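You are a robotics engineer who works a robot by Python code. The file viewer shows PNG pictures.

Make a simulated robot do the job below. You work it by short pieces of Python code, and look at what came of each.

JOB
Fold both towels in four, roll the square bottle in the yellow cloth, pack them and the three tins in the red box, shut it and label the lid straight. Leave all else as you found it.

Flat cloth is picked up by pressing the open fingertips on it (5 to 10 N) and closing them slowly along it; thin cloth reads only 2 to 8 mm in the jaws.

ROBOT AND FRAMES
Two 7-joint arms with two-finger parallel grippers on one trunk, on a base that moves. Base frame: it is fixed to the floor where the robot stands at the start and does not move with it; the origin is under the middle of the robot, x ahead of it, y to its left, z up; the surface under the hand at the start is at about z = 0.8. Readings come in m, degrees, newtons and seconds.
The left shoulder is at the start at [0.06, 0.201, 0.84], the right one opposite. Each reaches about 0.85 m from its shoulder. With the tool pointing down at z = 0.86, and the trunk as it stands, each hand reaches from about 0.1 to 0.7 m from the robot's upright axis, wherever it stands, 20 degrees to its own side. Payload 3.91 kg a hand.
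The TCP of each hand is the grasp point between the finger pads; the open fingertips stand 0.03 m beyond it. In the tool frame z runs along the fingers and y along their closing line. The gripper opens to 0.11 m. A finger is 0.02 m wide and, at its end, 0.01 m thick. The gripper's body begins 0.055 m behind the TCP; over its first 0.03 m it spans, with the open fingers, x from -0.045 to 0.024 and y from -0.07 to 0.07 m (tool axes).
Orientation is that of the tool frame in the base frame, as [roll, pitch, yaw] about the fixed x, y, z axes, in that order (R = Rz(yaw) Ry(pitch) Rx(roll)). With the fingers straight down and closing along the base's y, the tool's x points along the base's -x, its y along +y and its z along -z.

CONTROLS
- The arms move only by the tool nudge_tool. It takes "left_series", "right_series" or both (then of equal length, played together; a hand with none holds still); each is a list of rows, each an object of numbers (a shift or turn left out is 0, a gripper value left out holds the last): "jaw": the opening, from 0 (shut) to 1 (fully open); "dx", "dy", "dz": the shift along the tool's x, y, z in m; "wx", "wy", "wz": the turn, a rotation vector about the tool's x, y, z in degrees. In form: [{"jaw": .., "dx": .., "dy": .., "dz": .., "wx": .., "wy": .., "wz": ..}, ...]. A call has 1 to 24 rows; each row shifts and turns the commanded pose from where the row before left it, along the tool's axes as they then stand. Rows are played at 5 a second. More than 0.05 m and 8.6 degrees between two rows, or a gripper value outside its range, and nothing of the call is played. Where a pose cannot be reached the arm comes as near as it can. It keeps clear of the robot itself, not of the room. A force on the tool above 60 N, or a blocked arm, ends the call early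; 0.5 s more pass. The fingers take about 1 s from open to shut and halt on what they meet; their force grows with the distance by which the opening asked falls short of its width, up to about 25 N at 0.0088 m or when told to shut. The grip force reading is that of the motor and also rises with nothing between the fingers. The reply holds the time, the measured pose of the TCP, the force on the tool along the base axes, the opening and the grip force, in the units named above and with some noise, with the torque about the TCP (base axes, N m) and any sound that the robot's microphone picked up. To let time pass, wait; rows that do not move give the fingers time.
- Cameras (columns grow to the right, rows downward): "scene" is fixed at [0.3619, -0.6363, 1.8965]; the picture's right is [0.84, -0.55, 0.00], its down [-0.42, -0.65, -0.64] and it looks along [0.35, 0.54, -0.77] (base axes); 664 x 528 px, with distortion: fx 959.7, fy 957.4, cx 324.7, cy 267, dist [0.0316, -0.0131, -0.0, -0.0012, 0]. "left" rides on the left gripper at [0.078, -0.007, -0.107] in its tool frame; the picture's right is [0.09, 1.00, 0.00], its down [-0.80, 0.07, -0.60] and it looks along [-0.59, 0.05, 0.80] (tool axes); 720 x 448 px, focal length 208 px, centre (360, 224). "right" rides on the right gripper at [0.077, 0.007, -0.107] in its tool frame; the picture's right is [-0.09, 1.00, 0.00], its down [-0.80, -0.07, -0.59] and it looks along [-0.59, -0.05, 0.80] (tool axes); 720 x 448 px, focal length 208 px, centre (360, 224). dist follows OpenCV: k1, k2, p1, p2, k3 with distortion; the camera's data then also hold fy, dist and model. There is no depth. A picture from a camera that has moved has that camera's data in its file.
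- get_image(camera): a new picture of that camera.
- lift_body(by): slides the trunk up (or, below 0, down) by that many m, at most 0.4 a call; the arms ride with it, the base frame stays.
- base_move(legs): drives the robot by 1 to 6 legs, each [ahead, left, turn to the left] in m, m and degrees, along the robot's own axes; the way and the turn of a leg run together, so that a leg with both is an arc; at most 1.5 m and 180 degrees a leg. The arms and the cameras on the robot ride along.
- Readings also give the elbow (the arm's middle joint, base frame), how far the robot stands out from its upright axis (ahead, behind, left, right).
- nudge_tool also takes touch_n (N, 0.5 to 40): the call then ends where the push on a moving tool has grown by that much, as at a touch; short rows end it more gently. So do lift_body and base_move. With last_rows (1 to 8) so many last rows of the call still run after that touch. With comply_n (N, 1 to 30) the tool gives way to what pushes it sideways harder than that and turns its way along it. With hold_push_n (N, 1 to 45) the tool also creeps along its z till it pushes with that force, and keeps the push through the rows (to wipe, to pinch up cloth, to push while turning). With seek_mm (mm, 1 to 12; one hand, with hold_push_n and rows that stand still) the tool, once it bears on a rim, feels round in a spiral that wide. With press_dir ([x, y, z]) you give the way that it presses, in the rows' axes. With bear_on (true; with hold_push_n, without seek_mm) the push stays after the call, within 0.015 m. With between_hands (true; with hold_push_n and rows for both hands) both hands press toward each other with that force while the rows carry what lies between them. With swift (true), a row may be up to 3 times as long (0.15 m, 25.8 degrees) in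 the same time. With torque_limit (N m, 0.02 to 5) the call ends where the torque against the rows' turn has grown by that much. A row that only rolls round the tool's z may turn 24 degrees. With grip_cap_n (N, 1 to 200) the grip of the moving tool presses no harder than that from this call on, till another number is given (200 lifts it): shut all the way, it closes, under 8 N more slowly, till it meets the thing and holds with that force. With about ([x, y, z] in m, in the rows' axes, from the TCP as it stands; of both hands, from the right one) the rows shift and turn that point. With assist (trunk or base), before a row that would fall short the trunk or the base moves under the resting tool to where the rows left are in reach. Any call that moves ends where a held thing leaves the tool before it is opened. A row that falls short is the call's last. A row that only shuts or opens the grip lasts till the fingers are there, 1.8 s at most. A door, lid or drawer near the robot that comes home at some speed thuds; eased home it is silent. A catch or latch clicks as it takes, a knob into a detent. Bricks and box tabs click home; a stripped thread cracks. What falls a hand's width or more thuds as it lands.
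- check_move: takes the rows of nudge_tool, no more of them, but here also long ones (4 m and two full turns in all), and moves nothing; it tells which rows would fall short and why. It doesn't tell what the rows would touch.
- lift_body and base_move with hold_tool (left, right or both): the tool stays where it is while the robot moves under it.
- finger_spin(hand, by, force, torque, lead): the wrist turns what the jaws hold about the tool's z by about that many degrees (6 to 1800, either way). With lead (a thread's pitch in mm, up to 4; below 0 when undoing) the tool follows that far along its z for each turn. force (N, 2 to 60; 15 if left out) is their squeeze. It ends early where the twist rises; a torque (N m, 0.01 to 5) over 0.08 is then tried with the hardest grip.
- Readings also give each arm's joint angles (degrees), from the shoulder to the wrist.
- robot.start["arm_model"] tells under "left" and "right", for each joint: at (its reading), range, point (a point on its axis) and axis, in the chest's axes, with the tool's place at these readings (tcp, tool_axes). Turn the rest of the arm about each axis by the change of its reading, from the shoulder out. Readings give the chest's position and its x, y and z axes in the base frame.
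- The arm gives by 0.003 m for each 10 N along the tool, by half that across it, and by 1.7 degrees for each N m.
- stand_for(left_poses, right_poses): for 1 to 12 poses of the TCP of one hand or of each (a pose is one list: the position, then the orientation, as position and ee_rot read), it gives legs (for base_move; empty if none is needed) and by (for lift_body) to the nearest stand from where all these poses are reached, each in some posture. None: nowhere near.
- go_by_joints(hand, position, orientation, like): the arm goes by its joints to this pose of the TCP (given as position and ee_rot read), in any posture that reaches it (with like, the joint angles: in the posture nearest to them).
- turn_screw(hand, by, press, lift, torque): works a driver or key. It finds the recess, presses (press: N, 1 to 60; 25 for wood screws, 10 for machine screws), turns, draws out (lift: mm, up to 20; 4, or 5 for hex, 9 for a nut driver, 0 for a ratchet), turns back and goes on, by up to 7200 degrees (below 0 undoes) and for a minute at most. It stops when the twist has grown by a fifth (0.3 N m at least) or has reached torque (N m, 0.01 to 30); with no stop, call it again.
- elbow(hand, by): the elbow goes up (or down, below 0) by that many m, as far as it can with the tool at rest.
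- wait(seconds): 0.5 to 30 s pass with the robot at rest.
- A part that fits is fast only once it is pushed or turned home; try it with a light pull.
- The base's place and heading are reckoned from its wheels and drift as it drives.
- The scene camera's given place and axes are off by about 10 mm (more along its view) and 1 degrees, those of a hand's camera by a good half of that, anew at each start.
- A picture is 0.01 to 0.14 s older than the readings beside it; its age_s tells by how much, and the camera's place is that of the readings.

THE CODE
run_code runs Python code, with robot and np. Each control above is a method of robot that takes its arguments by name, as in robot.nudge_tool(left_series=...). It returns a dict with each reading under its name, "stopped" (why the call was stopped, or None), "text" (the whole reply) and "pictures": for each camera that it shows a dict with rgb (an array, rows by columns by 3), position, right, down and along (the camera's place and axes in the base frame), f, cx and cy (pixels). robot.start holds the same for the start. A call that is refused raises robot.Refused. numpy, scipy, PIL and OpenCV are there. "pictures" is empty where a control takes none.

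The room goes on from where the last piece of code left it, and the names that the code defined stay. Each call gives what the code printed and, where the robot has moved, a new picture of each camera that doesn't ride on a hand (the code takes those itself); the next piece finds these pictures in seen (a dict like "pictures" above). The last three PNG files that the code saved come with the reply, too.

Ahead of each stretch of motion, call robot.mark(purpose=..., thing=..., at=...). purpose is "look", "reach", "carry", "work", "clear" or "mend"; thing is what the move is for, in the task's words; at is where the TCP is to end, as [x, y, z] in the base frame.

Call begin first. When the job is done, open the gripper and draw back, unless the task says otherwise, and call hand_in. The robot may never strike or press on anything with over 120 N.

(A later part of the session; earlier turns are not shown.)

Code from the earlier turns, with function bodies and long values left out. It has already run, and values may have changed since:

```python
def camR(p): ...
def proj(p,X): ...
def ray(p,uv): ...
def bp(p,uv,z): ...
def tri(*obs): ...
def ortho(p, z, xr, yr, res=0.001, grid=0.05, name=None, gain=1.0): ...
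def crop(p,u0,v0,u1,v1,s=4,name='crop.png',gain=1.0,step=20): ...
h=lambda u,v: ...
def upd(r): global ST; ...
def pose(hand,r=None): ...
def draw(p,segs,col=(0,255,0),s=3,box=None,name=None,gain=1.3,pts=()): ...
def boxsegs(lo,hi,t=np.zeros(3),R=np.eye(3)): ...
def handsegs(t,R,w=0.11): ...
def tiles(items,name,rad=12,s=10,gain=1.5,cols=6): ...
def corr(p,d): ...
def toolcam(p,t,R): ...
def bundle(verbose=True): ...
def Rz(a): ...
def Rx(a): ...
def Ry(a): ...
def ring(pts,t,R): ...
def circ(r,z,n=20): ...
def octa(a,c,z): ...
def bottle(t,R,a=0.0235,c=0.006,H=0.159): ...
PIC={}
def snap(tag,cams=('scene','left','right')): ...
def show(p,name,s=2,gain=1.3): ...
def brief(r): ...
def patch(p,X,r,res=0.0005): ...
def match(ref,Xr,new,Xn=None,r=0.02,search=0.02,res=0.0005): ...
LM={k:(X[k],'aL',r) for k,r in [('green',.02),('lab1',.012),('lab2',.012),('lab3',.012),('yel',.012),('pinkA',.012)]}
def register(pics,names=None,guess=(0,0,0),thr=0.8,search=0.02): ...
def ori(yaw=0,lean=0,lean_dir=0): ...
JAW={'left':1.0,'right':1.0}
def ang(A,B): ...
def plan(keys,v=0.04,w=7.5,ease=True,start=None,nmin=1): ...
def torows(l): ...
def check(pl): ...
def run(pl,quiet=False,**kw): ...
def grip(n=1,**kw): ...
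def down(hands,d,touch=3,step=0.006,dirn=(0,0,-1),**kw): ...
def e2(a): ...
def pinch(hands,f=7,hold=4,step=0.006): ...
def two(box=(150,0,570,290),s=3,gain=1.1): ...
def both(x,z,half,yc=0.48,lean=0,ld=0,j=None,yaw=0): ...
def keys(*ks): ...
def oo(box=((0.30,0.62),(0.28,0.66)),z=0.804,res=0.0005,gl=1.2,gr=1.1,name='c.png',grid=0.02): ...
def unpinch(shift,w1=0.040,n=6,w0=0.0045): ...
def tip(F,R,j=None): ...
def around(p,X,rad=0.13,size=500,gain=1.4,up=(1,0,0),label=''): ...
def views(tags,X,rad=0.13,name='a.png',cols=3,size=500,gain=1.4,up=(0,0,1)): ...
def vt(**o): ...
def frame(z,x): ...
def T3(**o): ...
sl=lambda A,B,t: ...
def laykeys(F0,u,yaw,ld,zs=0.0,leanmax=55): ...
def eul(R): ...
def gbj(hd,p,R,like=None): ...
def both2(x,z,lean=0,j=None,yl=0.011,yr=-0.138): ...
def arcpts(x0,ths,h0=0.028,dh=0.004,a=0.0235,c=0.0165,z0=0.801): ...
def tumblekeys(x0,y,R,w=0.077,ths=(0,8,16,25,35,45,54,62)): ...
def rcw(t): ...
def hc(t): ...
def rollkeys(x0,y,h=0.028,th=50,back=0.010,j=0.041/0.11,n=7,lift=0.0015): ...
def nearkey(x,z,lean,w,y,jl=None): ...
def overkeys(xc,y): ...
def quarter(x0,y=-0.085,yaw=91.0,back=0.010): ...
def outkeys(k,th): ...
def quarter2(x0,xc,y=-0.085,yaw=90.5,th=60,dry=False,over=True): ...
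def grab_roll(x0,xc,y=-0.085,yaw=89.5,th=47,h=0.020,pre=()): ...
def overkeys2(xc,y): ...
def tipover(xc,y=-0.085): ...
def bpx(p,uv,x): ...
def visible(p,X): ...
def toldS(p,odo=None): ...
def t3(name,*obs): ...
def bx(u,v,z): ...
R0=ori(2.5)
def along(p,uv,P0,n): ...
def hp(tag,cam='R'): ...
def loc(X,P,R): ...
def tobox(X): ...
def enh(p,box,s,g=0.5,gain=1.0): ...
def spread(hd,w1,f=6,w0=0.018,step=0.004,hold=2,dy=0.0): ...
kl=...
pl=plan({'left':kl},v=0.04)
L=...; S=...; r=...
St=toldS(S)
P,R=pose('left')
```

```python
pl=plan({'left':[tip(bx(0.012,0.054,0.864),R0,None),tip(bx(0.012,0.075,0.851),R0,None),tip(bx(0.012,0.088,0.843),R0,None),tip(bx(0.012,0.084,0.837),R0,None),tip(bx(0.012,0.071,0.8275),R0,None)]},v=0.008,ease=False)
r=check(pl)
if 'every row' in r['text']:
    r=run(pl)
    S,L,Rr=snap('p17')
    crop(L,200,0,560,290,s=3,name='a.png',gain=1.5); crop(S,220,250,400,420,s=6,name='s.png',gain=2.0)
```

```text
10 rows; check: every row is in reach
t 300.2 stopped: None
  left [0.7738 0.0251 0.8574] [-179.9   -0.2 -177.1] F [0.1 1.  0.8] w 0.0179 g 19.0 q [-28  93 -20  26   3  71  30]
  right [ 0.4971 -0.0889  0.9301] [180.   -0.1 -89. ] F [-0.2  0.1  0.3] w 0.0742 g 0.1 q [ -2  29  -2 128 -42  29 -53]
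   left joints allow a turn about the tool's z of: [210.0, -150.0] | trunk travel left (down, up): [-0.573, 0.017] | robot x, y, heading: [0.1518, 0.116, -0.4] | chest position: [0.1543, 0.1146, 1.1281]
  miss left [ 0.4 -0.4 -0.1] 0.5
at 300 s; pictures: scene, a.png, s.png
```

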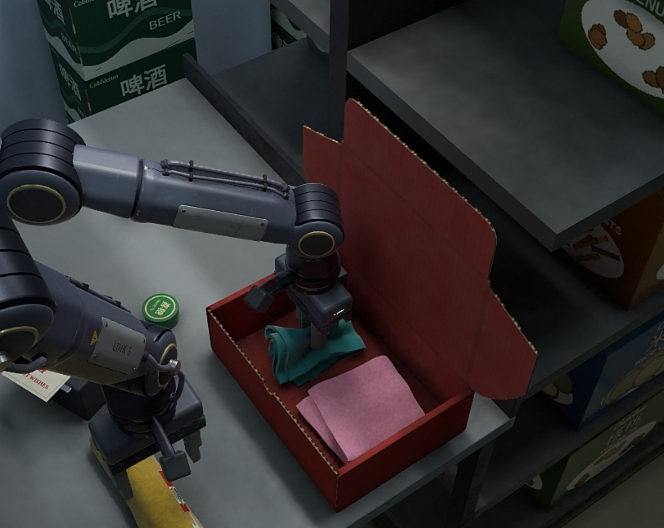

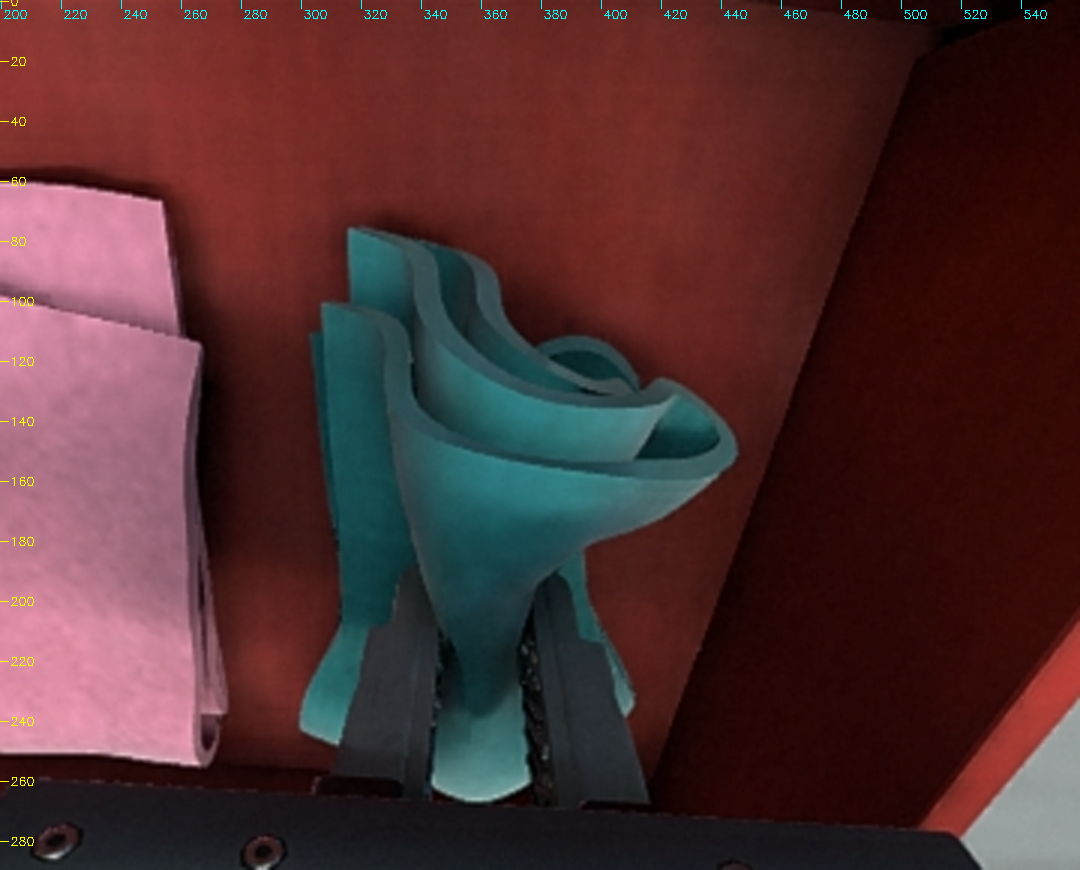

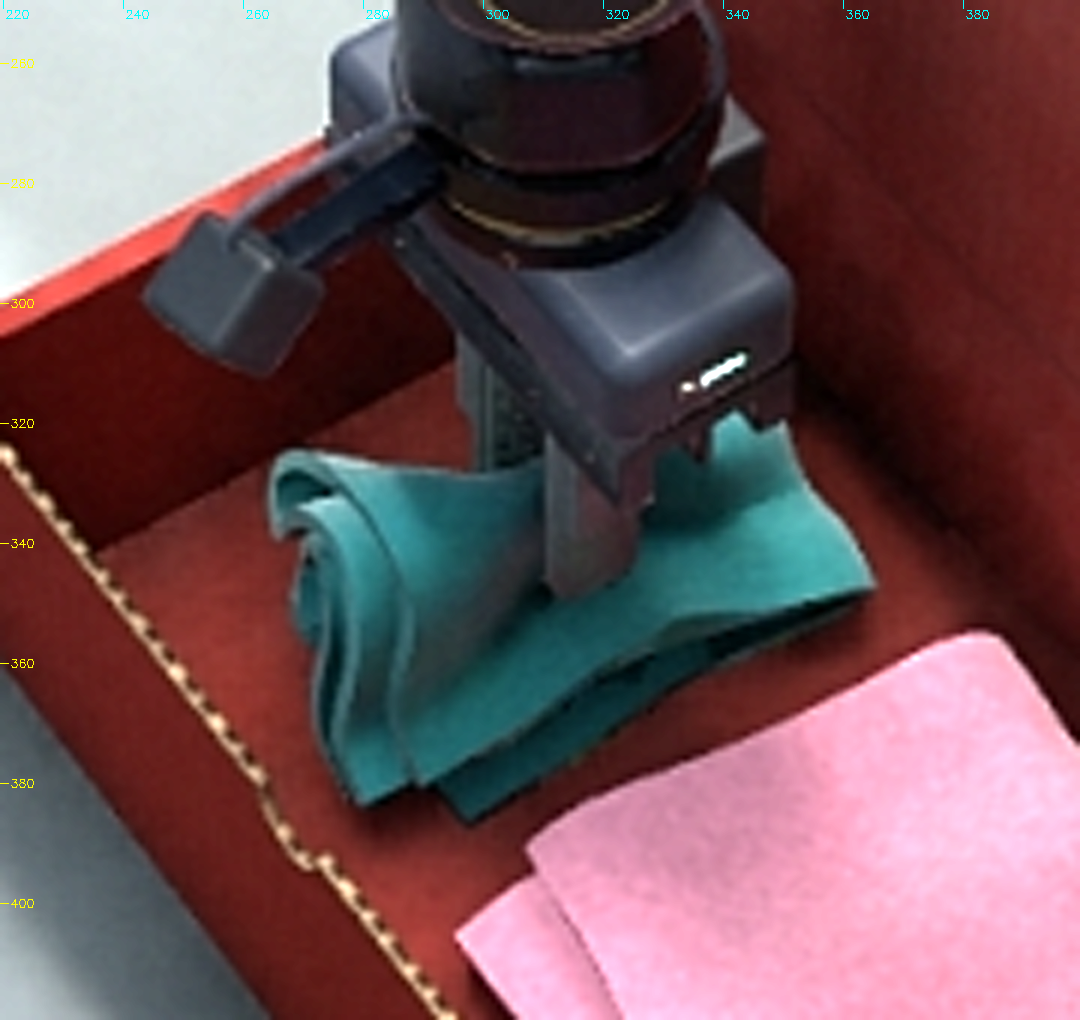

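```python
robot.mark(purpose='work',thing='teal towel',at=list(bx(0.012,0.071,0.848).round(3)))
pl=plan({'left':[tip(bx(0.012,0.068,0.8225),R0,None)]},v=0.006,ease=False); r=run(pl,quiet=True)
r=spread('left',0.0725,f=6,w0=0.018,step=0.006,hold=2,dy=0.004)
S,L,Rr=snap('p18')
crop(L,200,0,560,290,s=3,name='a.png',gain=1.5); crop(S,220,250,400,420,s=6,name='s.png',gain=2.0)
```

```text
t 305.0 stopped: None
  left [0.7733 0.0257 0.847 ] [-179.9    0.3 -177.5] F [0.4 0.5 6. ] w 0.0715 g 0.0 q [-28  94 -20  26   2  69  29]
  right [ 0.497  -0.0889  0.9301] [-179.9   -0.1  -89. ] F [-0.2  0.3  0.2] w 0.0742 g 0.0 q [ -2  29  -2 128 -42  29 -53]
   left joints allow a turn about the tool's z of: [210.0, -150.0] | trunk travel left (down, up): [-0.573, 0.017] | robot x, y, heading: [0.1518, 0.116, -0.4] | chest position: [0.154, 0.1146, 1.1281]
at 305 s; pictures: scene, a.png, s.png
```

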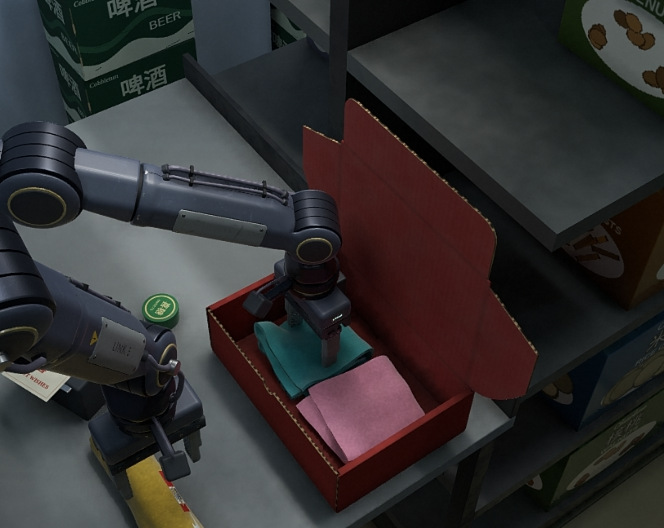

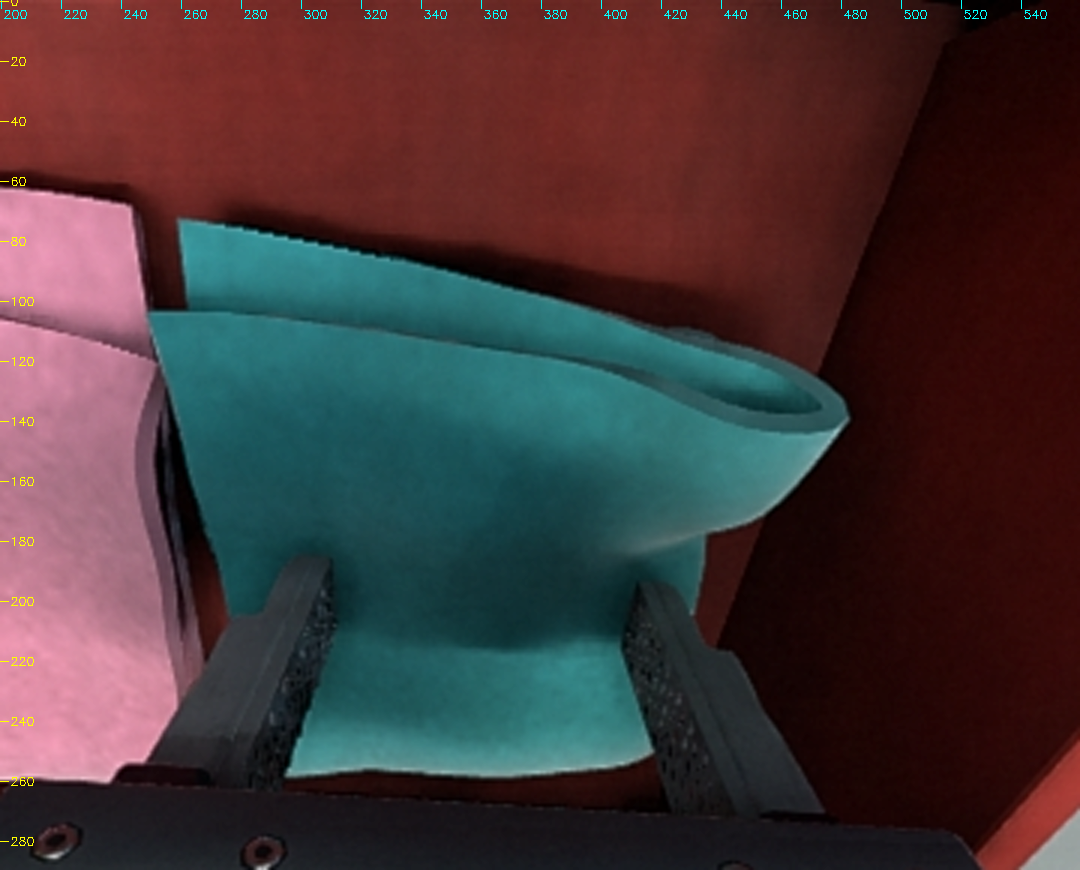

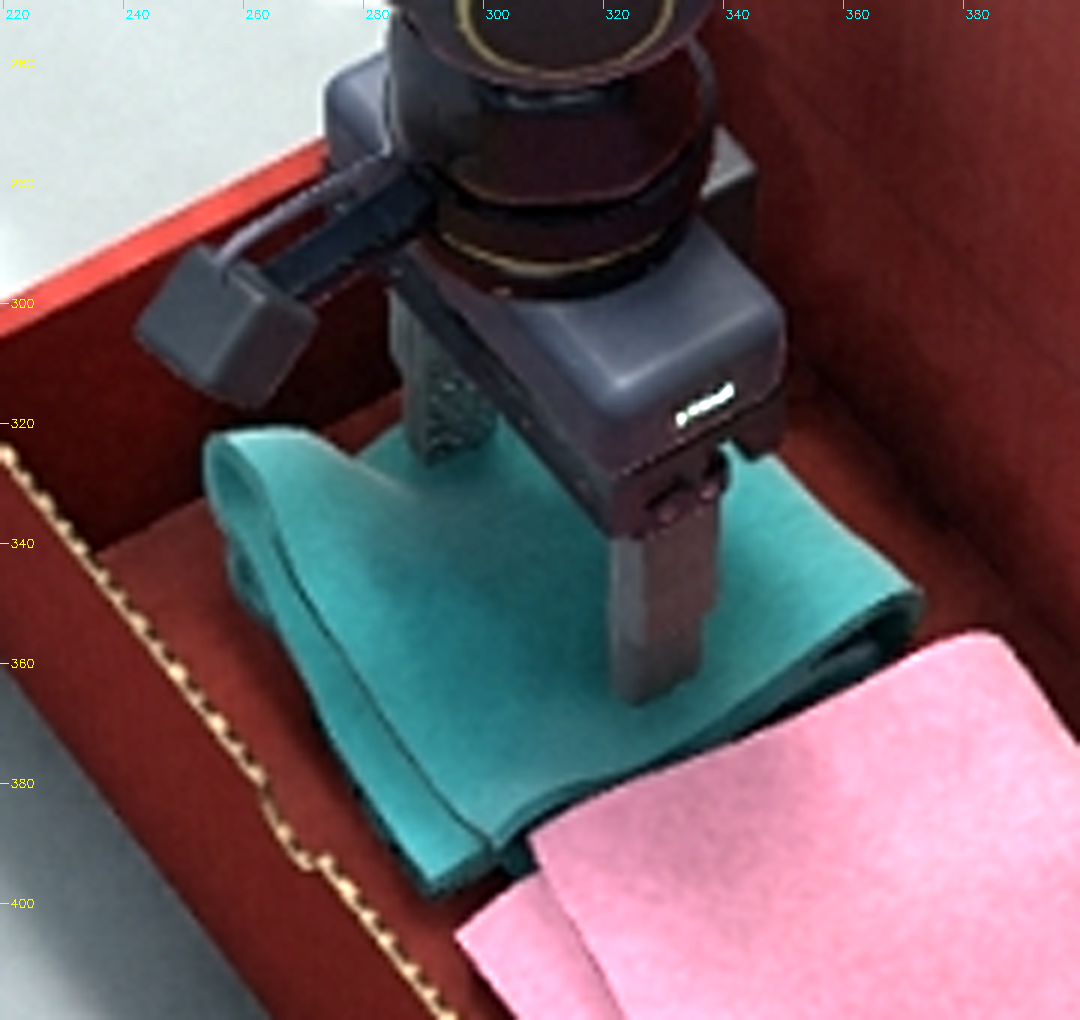

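```python
q=PIC['p18R']
for uv,z in [((346,136),.848),((353,197),.848),((339,135),.843),((338,104),.846),((309,33),.825),((406,9),.815),((360,9),.83),((357,255),.835),((394,252),.83),((399,150),.82),((403,238),.80)]: print(uv,bp(q,np.array(uv,float),z))
St=toldS(PIC['p18S'])
for n,uv in [('orange',(82.5,161.5)),('purple',(131.5,196)),('green',(160.5,307.5))]: print(n,bp(St,np.array(uv,float),0.8215))
print('purple L',bp(PIC['p1L'],np.array((549.5,213.)),0.8215),'green',bp(PIC['p0L'],np.array((339,103.)),0.8215))
print({k:v[0] for k,v in LM.items()})
```

```text
(346, 136) [ 0.5059 -0.1179  0.848 ]
(353, 197) [ 0.5055 -0.0583  0.848 ]
(339, 135) [ 0.5124 -0.1179  0.843 ]
(338, 104) [ 0.5097 -0.1418  0.846 ]
(309, 33) [ 0.5271 -0.1868  0.825 ]
(406, 9) [ 0.4541 -0.1955  0.815 ]
(360, 9) [ 0.4883 -0.1957  0.83  ]
(357, 255) [0.5096 0.039  0.835 ]
(394, 252) [0.4589 0.0419 0.83  ]
(399, 150) [ 0.456  -0.0935  0.82  ]
(403, 238) [0.4417 0.0438 0.8   ]
orange [0.6523 0.5155 0.8215]
purple [0.6847 0.4041 0.8215]
green [0.6241 0.1834 0.8215]
purple L [0.6824 0.4071 0.8215] green [0.6233 0.1837 0.8215]
{'green': array([0.6263, 0.1882, 0.8209]), 'lab1': array([0.5012, 0.2075, 0.8737]), 'lab2': array([0.5332, 0.1377, 0.8736]), 'lab3': array([0.43  , 0.0899, 0.8718]), 'yel': array([0.6283, 0.0606, 0.7987]), 'pinkA': array([0.4461, 0.2943, 0.8012]), 'purple': array([0.6845, 0.4113, 0.8209]), 'orange': array([0.6532, 0.5197, 0.821 ]), 'labc': array([0.4656, 0.1487, 0.8727]), 'yelNR': array([ 0.346 , -0.1864,  0.799 ]), 'yelNL': array([0.3379, 0.0539, 0.799 ]), 'tabNR': array([ 0.318, -0.231,  0.797])}
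at 305 s; pictures: none, as the robot has not moved
```

```python
PUR=np.array([0.6835,0.4065,0]); ORA=np.array([0.6525,0.5155,0]); GRE=np.array([0.6235,0.1836,0])
def tinR(yaw,lean=22): return ori(yaw,lean,yaw)
robot.mark(purpose='reach',thing='square bottle in the yellow cloth',at=[0.49,-0.085,0.847])
kl=[(bx(0.010,0.072,0.885),R0,None),(bx(-0.015,0.10,0.965),tinR(3,6),None),((0.69,0.24,0.965),tinR(7,16),0.66),tip(PUR+[-0.018,-0.003,0.865],tinR(10),0.66)]
kr=[((0.494,-0.087,0.92),ori(90.7),0.70),((0.490,-0.086,0.895),ori(90.5),0.75),((0.4885,-0.085,0.865),ori(90.5),0.75),((0.490,-0.085,0.847),ori(90.5),0.72)]
pl=plan({'left':kl,'right':kr},v=0.04)
r=check(pl)
if 'every row' in r['text']:
    r=run(pl)
    if not r['stopped']: r=grip(3,right=0.037/0.11)
    S,L,Rr=snap('p19')
    crop(L,240,80,480,280,s=4,name='a.png',gain=1.3); crop(Rr,200,0,520,290,s=3,name='b.png',gain=1.2); crop(S,200,260,480,500,s=4,name='s.png',gain=1.6)
```

```text
14 rows; check: every row is in reach
t 308.3 stopped: None
  left [0.6552 0.4034 0.8907] [-179.9   22.  -170.1] F [ 0.1 -0.2 -0.4] w 0.0722 g 0.1 q [ -7  44 -26 110 -11   3   9]
  right [ 0.4903 -0.0839  0.847 ] [179.9   0.  -89.5] F [-0.5  0.5  0.4] w 0.0812 g 0.0 q [-10  47 -16 128 -53  10 -39]
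   left joints allow a turn about the tool's z of: [240.0, -250.0] | right joints allow a turn about the tool's z of: [330.0, -150.0] | trunk travel left (down, up): [-0.573, 0.017] | robot x, y, heading: [0.1518, 0.116, -0.4] | chest position: [0.1541, 0.1156, 1.1281]
  miss left [ 0.8  1.9 -2.1] 0.2
  miss right [0.3 1.1 0. ] 0.1
t 314.9 stopped: None
  left [0.6553 0.404  0.89  ] [-179.9   22.  -170.1] F [-0.2 -0.7 -0.1] w 0.0722 g 0.1 q [ -7  45 -26 110 -11   3   9]
  right [ 0.49   -0.0839  0.8473] [179.5  -0.1 -89.5] F [-0.4 -0.7  2.3] w 0.0461 g 24.7 q [ -9  47 -16 128 -53  11 -40]
   right joints allow a turn about the tool's z of: [330.0, -150.0] | trunk travel left (down, up): [-0.573, 0.017] | robot x, y, heading: [0.1518, 0.116, -0.4] | chest position: [0.154, 0.1157, 1.1282]
at 315 s; pictures: scene, a.png, b.png, s.png
```

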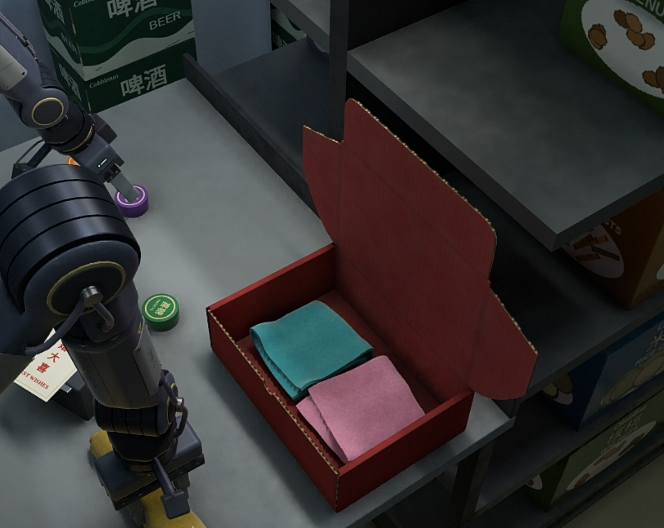

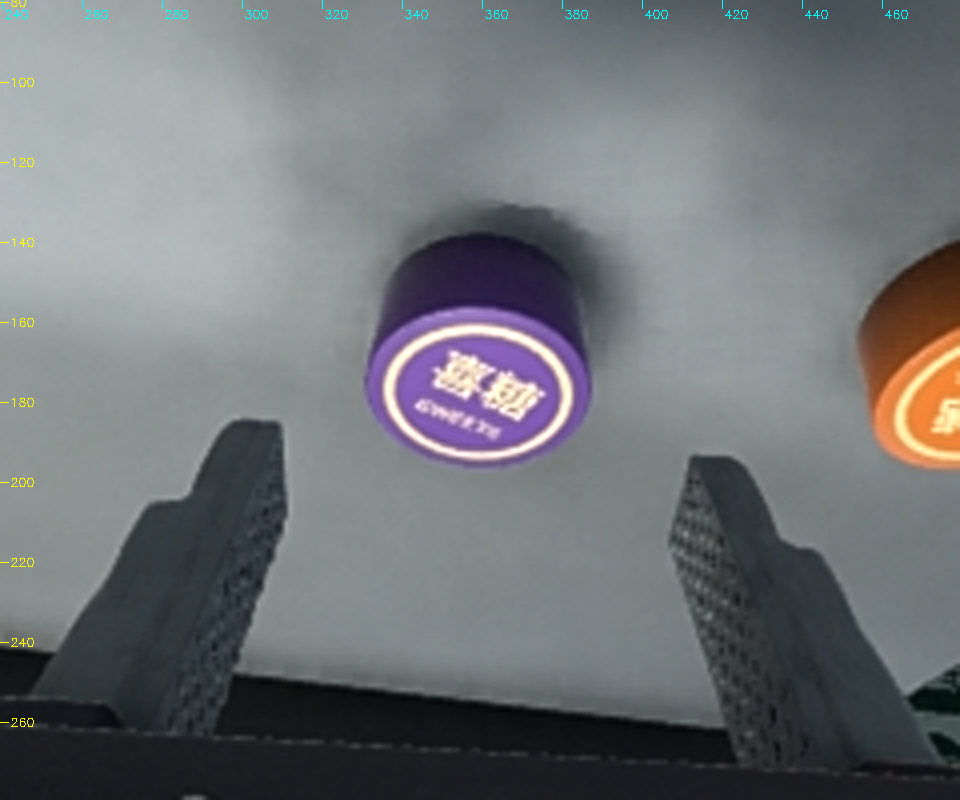

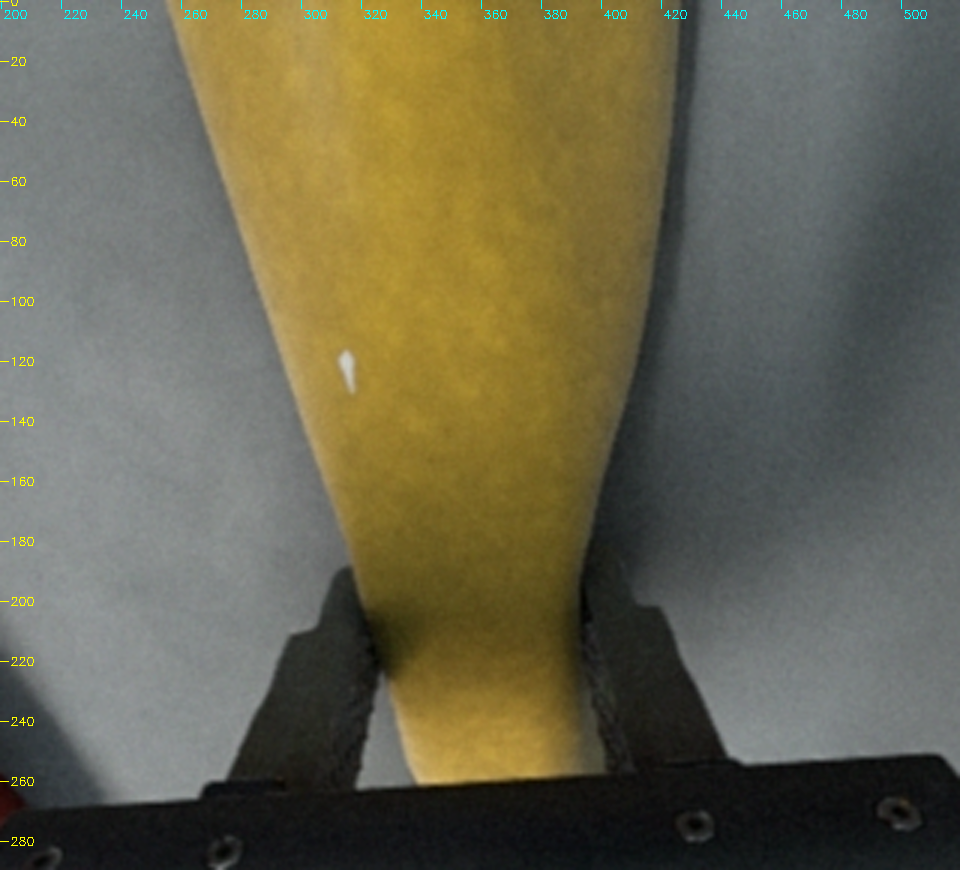

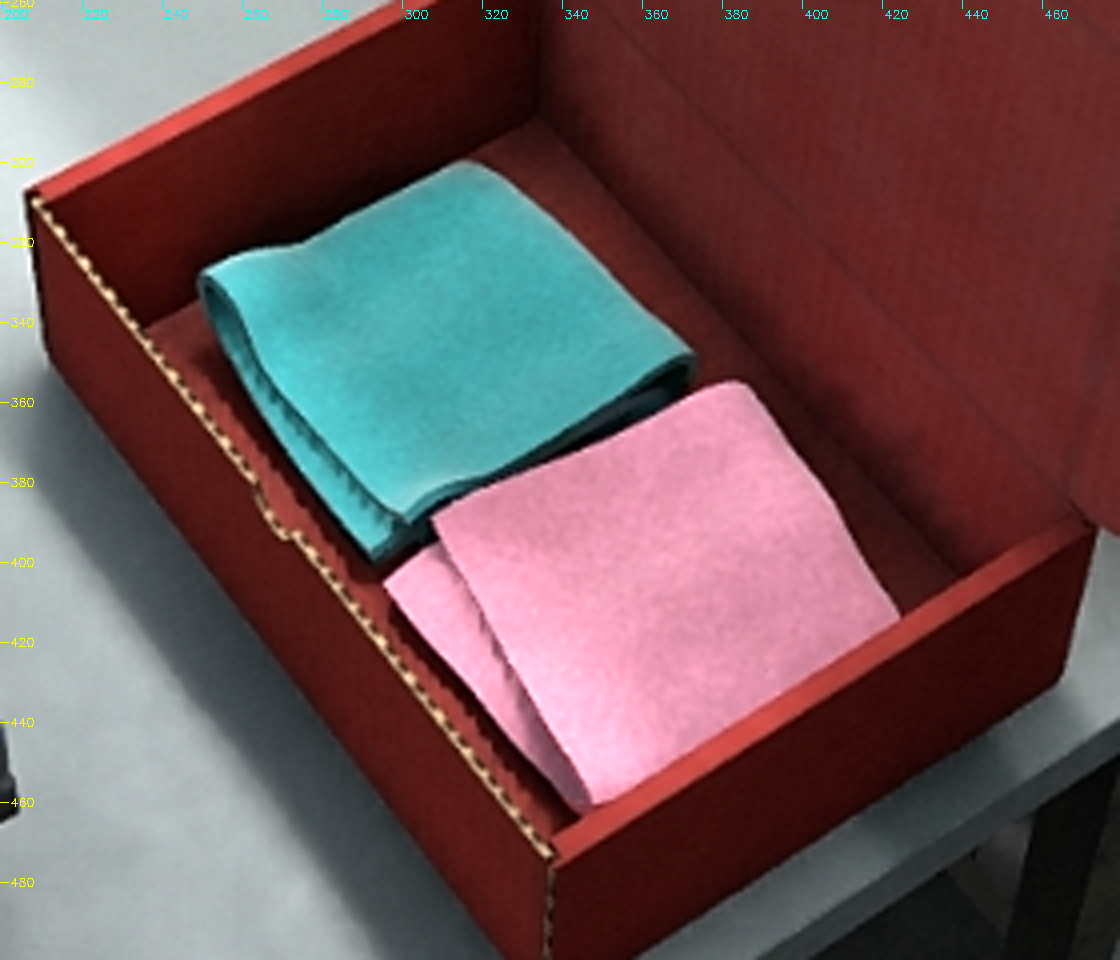

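```python
def tin_from(p,uvs,z=0.8215):
    X=np.array([bp(p,np.array(uv,float),z) for uv in uvs])
    A=np.c_[2*X[:,:2],np.ones(len(X))]; s=np.linalg.lstsq(A,(X[:,:2]**2).sum(1),rcond=None)[0]
    return np.array([s[0],s[1],0]),np.sqrt(s[2]+s[0]**2+s[1]**2)
c,rad=tin_from(L,[(336.3,176),(382,177),(359,161.7),(359,193.5)]); print(c,rad)
print(tin_from(L,[(331,176),(387.3,177),(359,156.3),(359,196)]), 'bottom',tobox(bp(L,np.array([360,137.7]),0.80)),bp(L,np.array([360,137.7]),0.80))
PUR=c
robot.mark(purpose='carry',thing='square bottle in the yellow cloth',at=list(bx(-0.030,-0.009,0.868).round(3)))
Rr0=ori(92.5)
kr=[((0.495,-0.083,0.90),ori(90.5),None),((0.57,-0.072,0.985),ori(91),None),(bx(-0.045,-0.010,0.985),Rr0,None),(bx(-0.030,-0.009,0.94),Rr0,None),(bx(-0.030,-0.009,0.895),Rr0,None)]
pL,RL=pose('left'); pe=tip(PUR+[0,0,0.8075],tinR(10),0.62)[0]
kl=[(pL+(pe-pL)*t,tinR(10),0.66-0.04*t) for t in (0.15,0.45,0.75,0.9,1.0)]
pl=plan({'left':kl,'right':kr},v=0.035)
r=check(pl)
if 'every row' in r['text']:
    r=run(pl)
    S,L,Rr=snap('p20')
    crop(L,240,80,480,280,s=4,name='a.png',gain=1.3); crop(Rr,160,0,560,290,s=3,name='b.png',gain=1.4); crop(S,200,260,480,500,s=4,name='s.png',gain=1.6)
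```

```text
[0.686  0.4073 0.    ] 0.020588334490135477
(array([0.6852, 0.4071, 0.    ]), np.float64(0.025280528734755583)) bottom [-0.0856  0.4508  0.8   ] [0.6594 0.4007 0.8   ]
13 rows; check: every row is in reach
t 318.6 stopped: None
  left [0.6756 0.4045 0.836 ] [-179.9   21.9 -170.1] F [-0.5 -0.5 -0.4] w 0.0692 g 0.0 q [ -3  54 -24 103 -11  -1  10]
  right [ 0.7349 -0.0559  0.896 ] [-179.7    0.2  -87.3] F [-0.2  0.2 -3. ] w 0.0461 g 24.2 q [  1  59   6  74 -32  52 -70]
   left joints allow a turn about the tool's z of: [290.0, -270.0] | right joints allow a turn about the tool's z of: [290.0, -110.0] | trunk travel left (down, up): [-0.573, 0.017] | robot x, y, heading: [0.1518, 0.116, -0.4] | chest position: [0.155, 0.1157, 1.1281]
  miss left [ 0.7 -0.9  0.7] 0.2
  miss right [-0.   0.4  1. ] 0.4
at 319 s; pictures: scene, a.png, b.png, s.png
```

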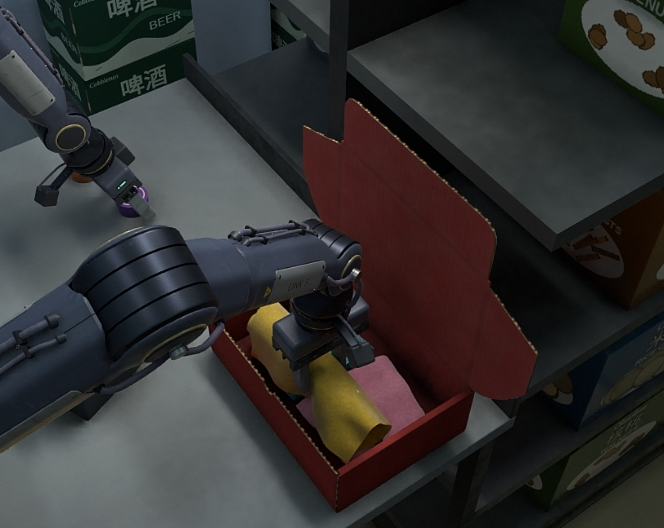

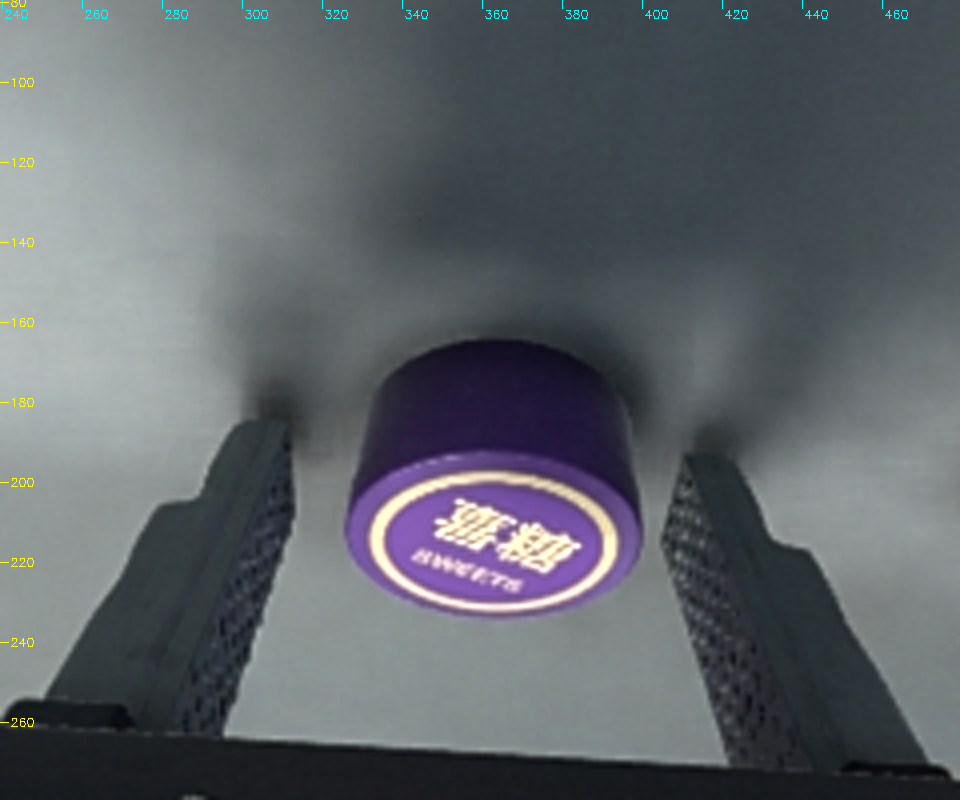

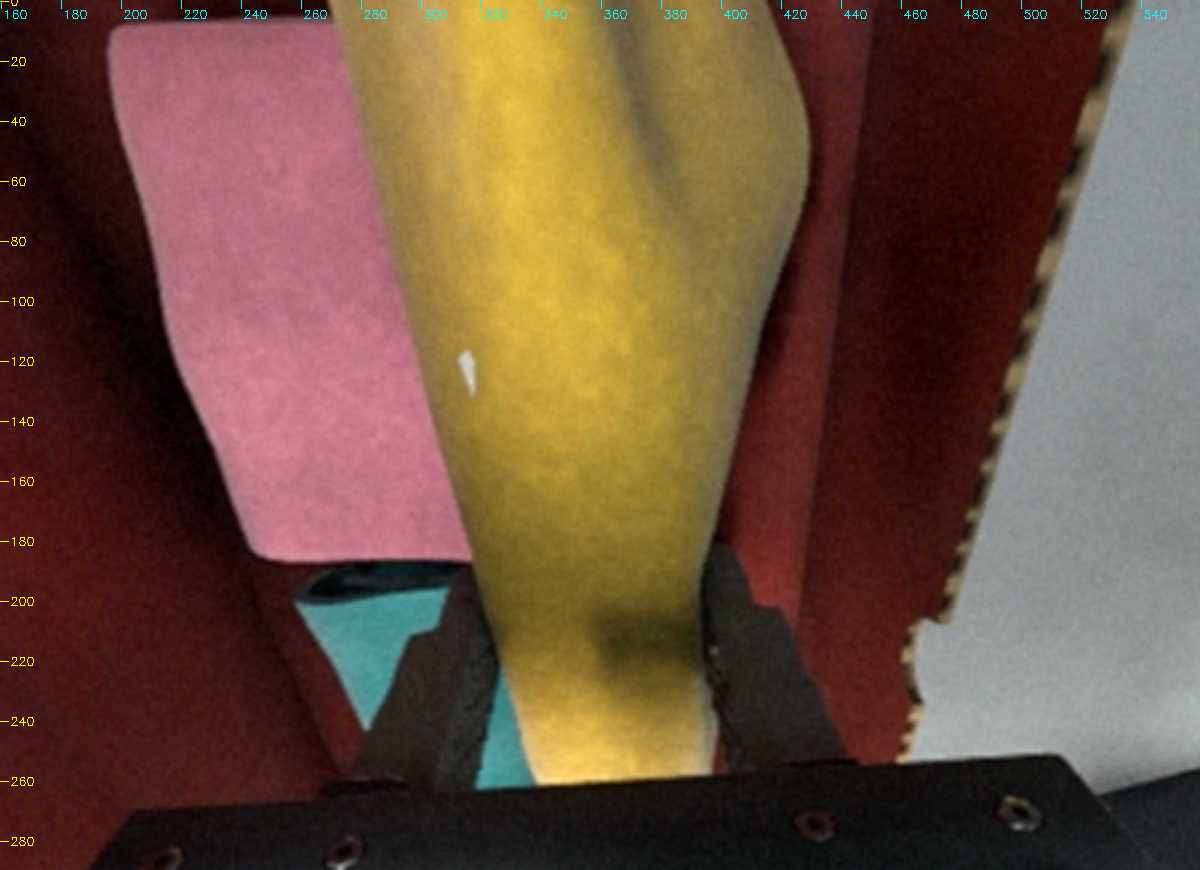

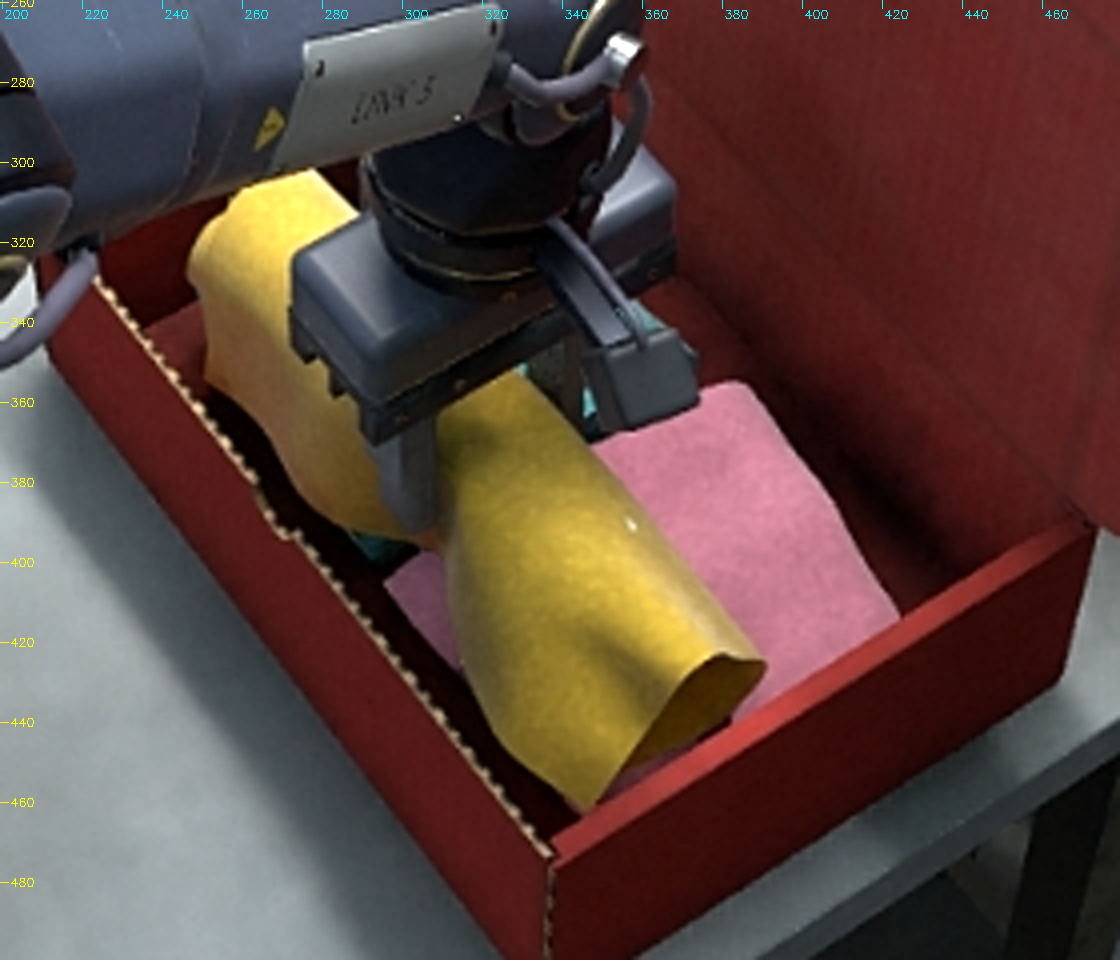

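```python
pl=plan({'right':[(bx(-0.020,-0.008,0.886),Rr0,None),(bx(-0.031,-0.008,0.872),Rr0,None)]},v=0.008,ease=False)
n=len(pl['right']); pL,RL=pose('left')
pl['left']=[(pL,RL,JAW['left'])]+[(pL,RL,j) for j in np.linspace(0.62,0.044/0.11,n)[1:]]
r=run(pl,quiet=True)
r=down(['right'],0.012,touch=3.0,step=0.003)
S,L,Rr=snap('p21')
crop(Rr,160,0,560,290,s=3,name='b.png',gain=1.4); crop(S,200,260,480,500,s=4,name='s.png',gain=1.6)
```

```text
t 321.2 stopped: stopped in row 4 (right hand): the force on the tool changed by as much as was asked; the commanded pose now lies on the row's line, as far along as the tool got
  left [0.6753 0.4042 0.8363] [ 180.    21.8 -170.1] F [-0.5 -0.5  3. ] w 0.0494 g 14.0 q [ -3  54 -24 103 -11  -1  10]
  right [ 0.734  -0.0556  0.868 ] [-179.9    0.   -87.6] F [-0.2  0.6 -0.1] w 0.0461 g 24.5 q [  2  62   5  73 -33  50 -69]
   right joints allow a turn about the tool's z of: [290.0, -110.0] | trunk travel left (down, up): [-0.572, 0.018] | robot x, y, heading: [0.1518, 0.116, -0.4] | chest position: [0.1546, 0.1157, 1.1281] | stopped in row 4 (right hand): the force on the tool changed by as much as was asked; the commanded pose now lies on the row's line, as far along as the tool got
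  miss right [ 0.2 -0.2  8. ] 0.0
at 321 s; pictures: scene, b.png, s.png
```

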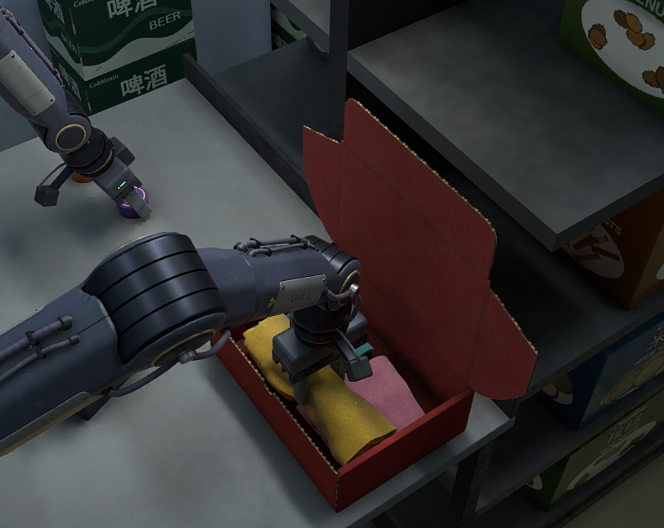

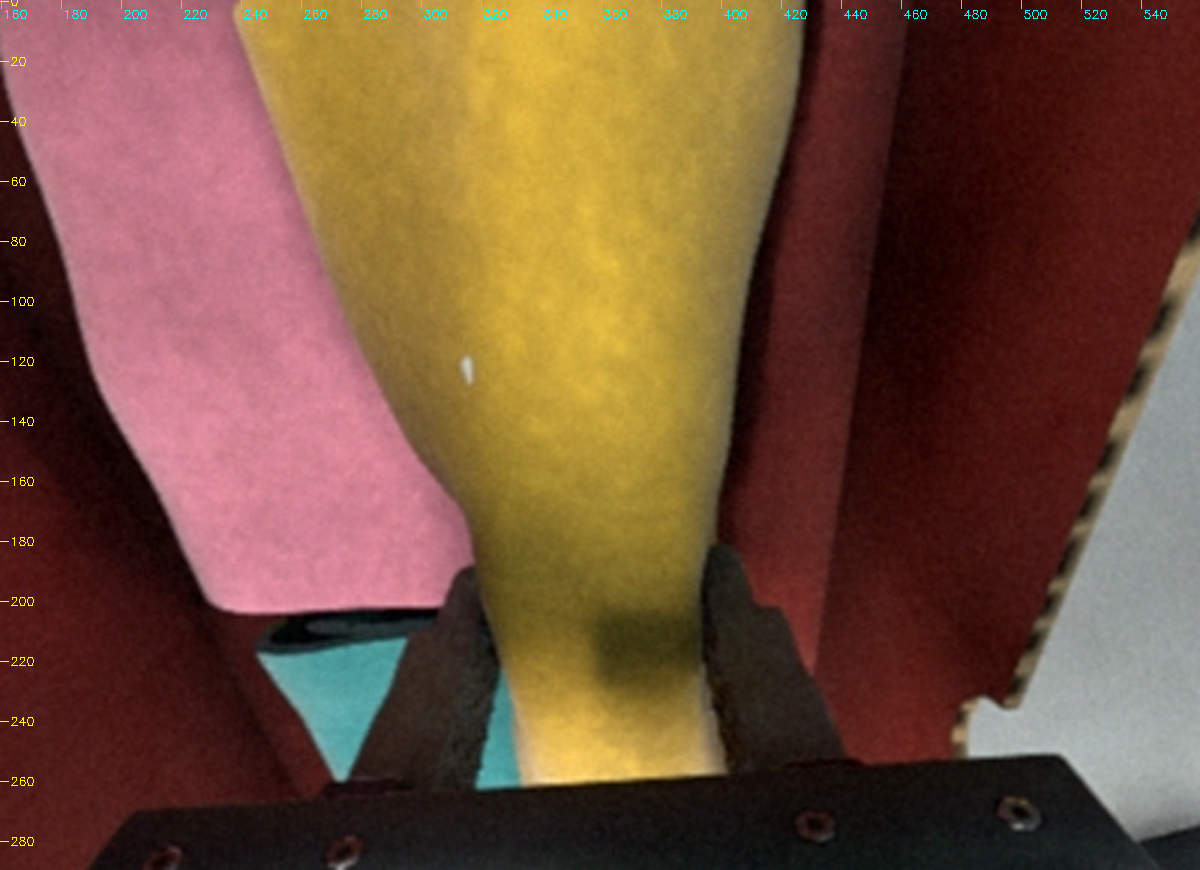

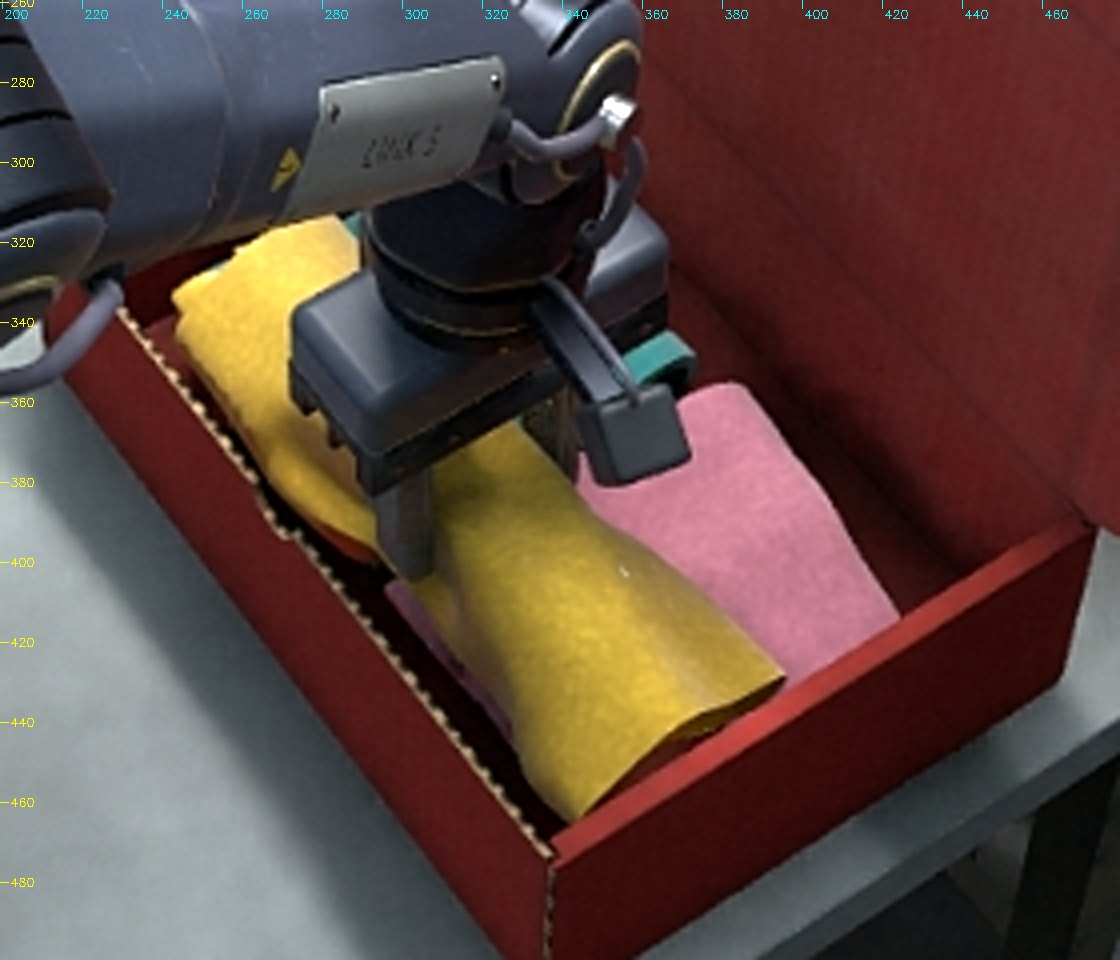

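```python
robot.mark(purpose='reach',thing='green tin',at=[0.622,0.179,0.836])
p,R=pose('right')
pl={'right':[(p,R,JAW['right']),(p,R,0.064/0.11)]}
Rg=tinR(68,10)
pl['right']+=plan({'right':[(p+[0,0,0.035],R,0.6),(bx(-0.05,0.02,0.955),ori(88),0.62),((0.635,0.13,0.95),tinR(74,7),0.64),tip(GRE+[-0.004,-0.008,0.865],Rg,0.64)]},start={'right':pl['right'][-1]},v=0.035)['right'][1:]
r=check(pl)
if 'every row' in r['text']:
    r=run(pl)
    S,L,Rr=snap('p22')
    crop(Rr,240,60,480,280,s=4,name='b.png',gain=1.3); crop(S,200,260,480,500,s=4,name='s.png',gain=1.6)
```

```text
12 rows; check: every row is in reach
t 324.6 stopped: None
  left [0.6754 0.4041 0.8363] [-180.    21.7 -170.1] F [-0.6  0.  -0.1] w 0.0494 g 14.5 q [ -3  54 -24 103 -11   0  10]
  right [0.6168 0.1715 0.8941] [ 180.    10.  -111.9] F [-0.3  0.1  0.4] w 0.071 g 0.0 q [-26  60   2  92 -25  32 -20]
   right joints allow a turn about the tool's z of: [260.0, -180.0] | trunk travel left (down, up): [-0.572, 0.018] | robot x, y, heading: [0.1518, 0.116, -0.4] | chest position: [0.1545, 0.1163, 1.1281]
  miss right [-0.7  0.7 -0.4] 0.1
at 325 s; pictures: scene, b.png, s.png
```

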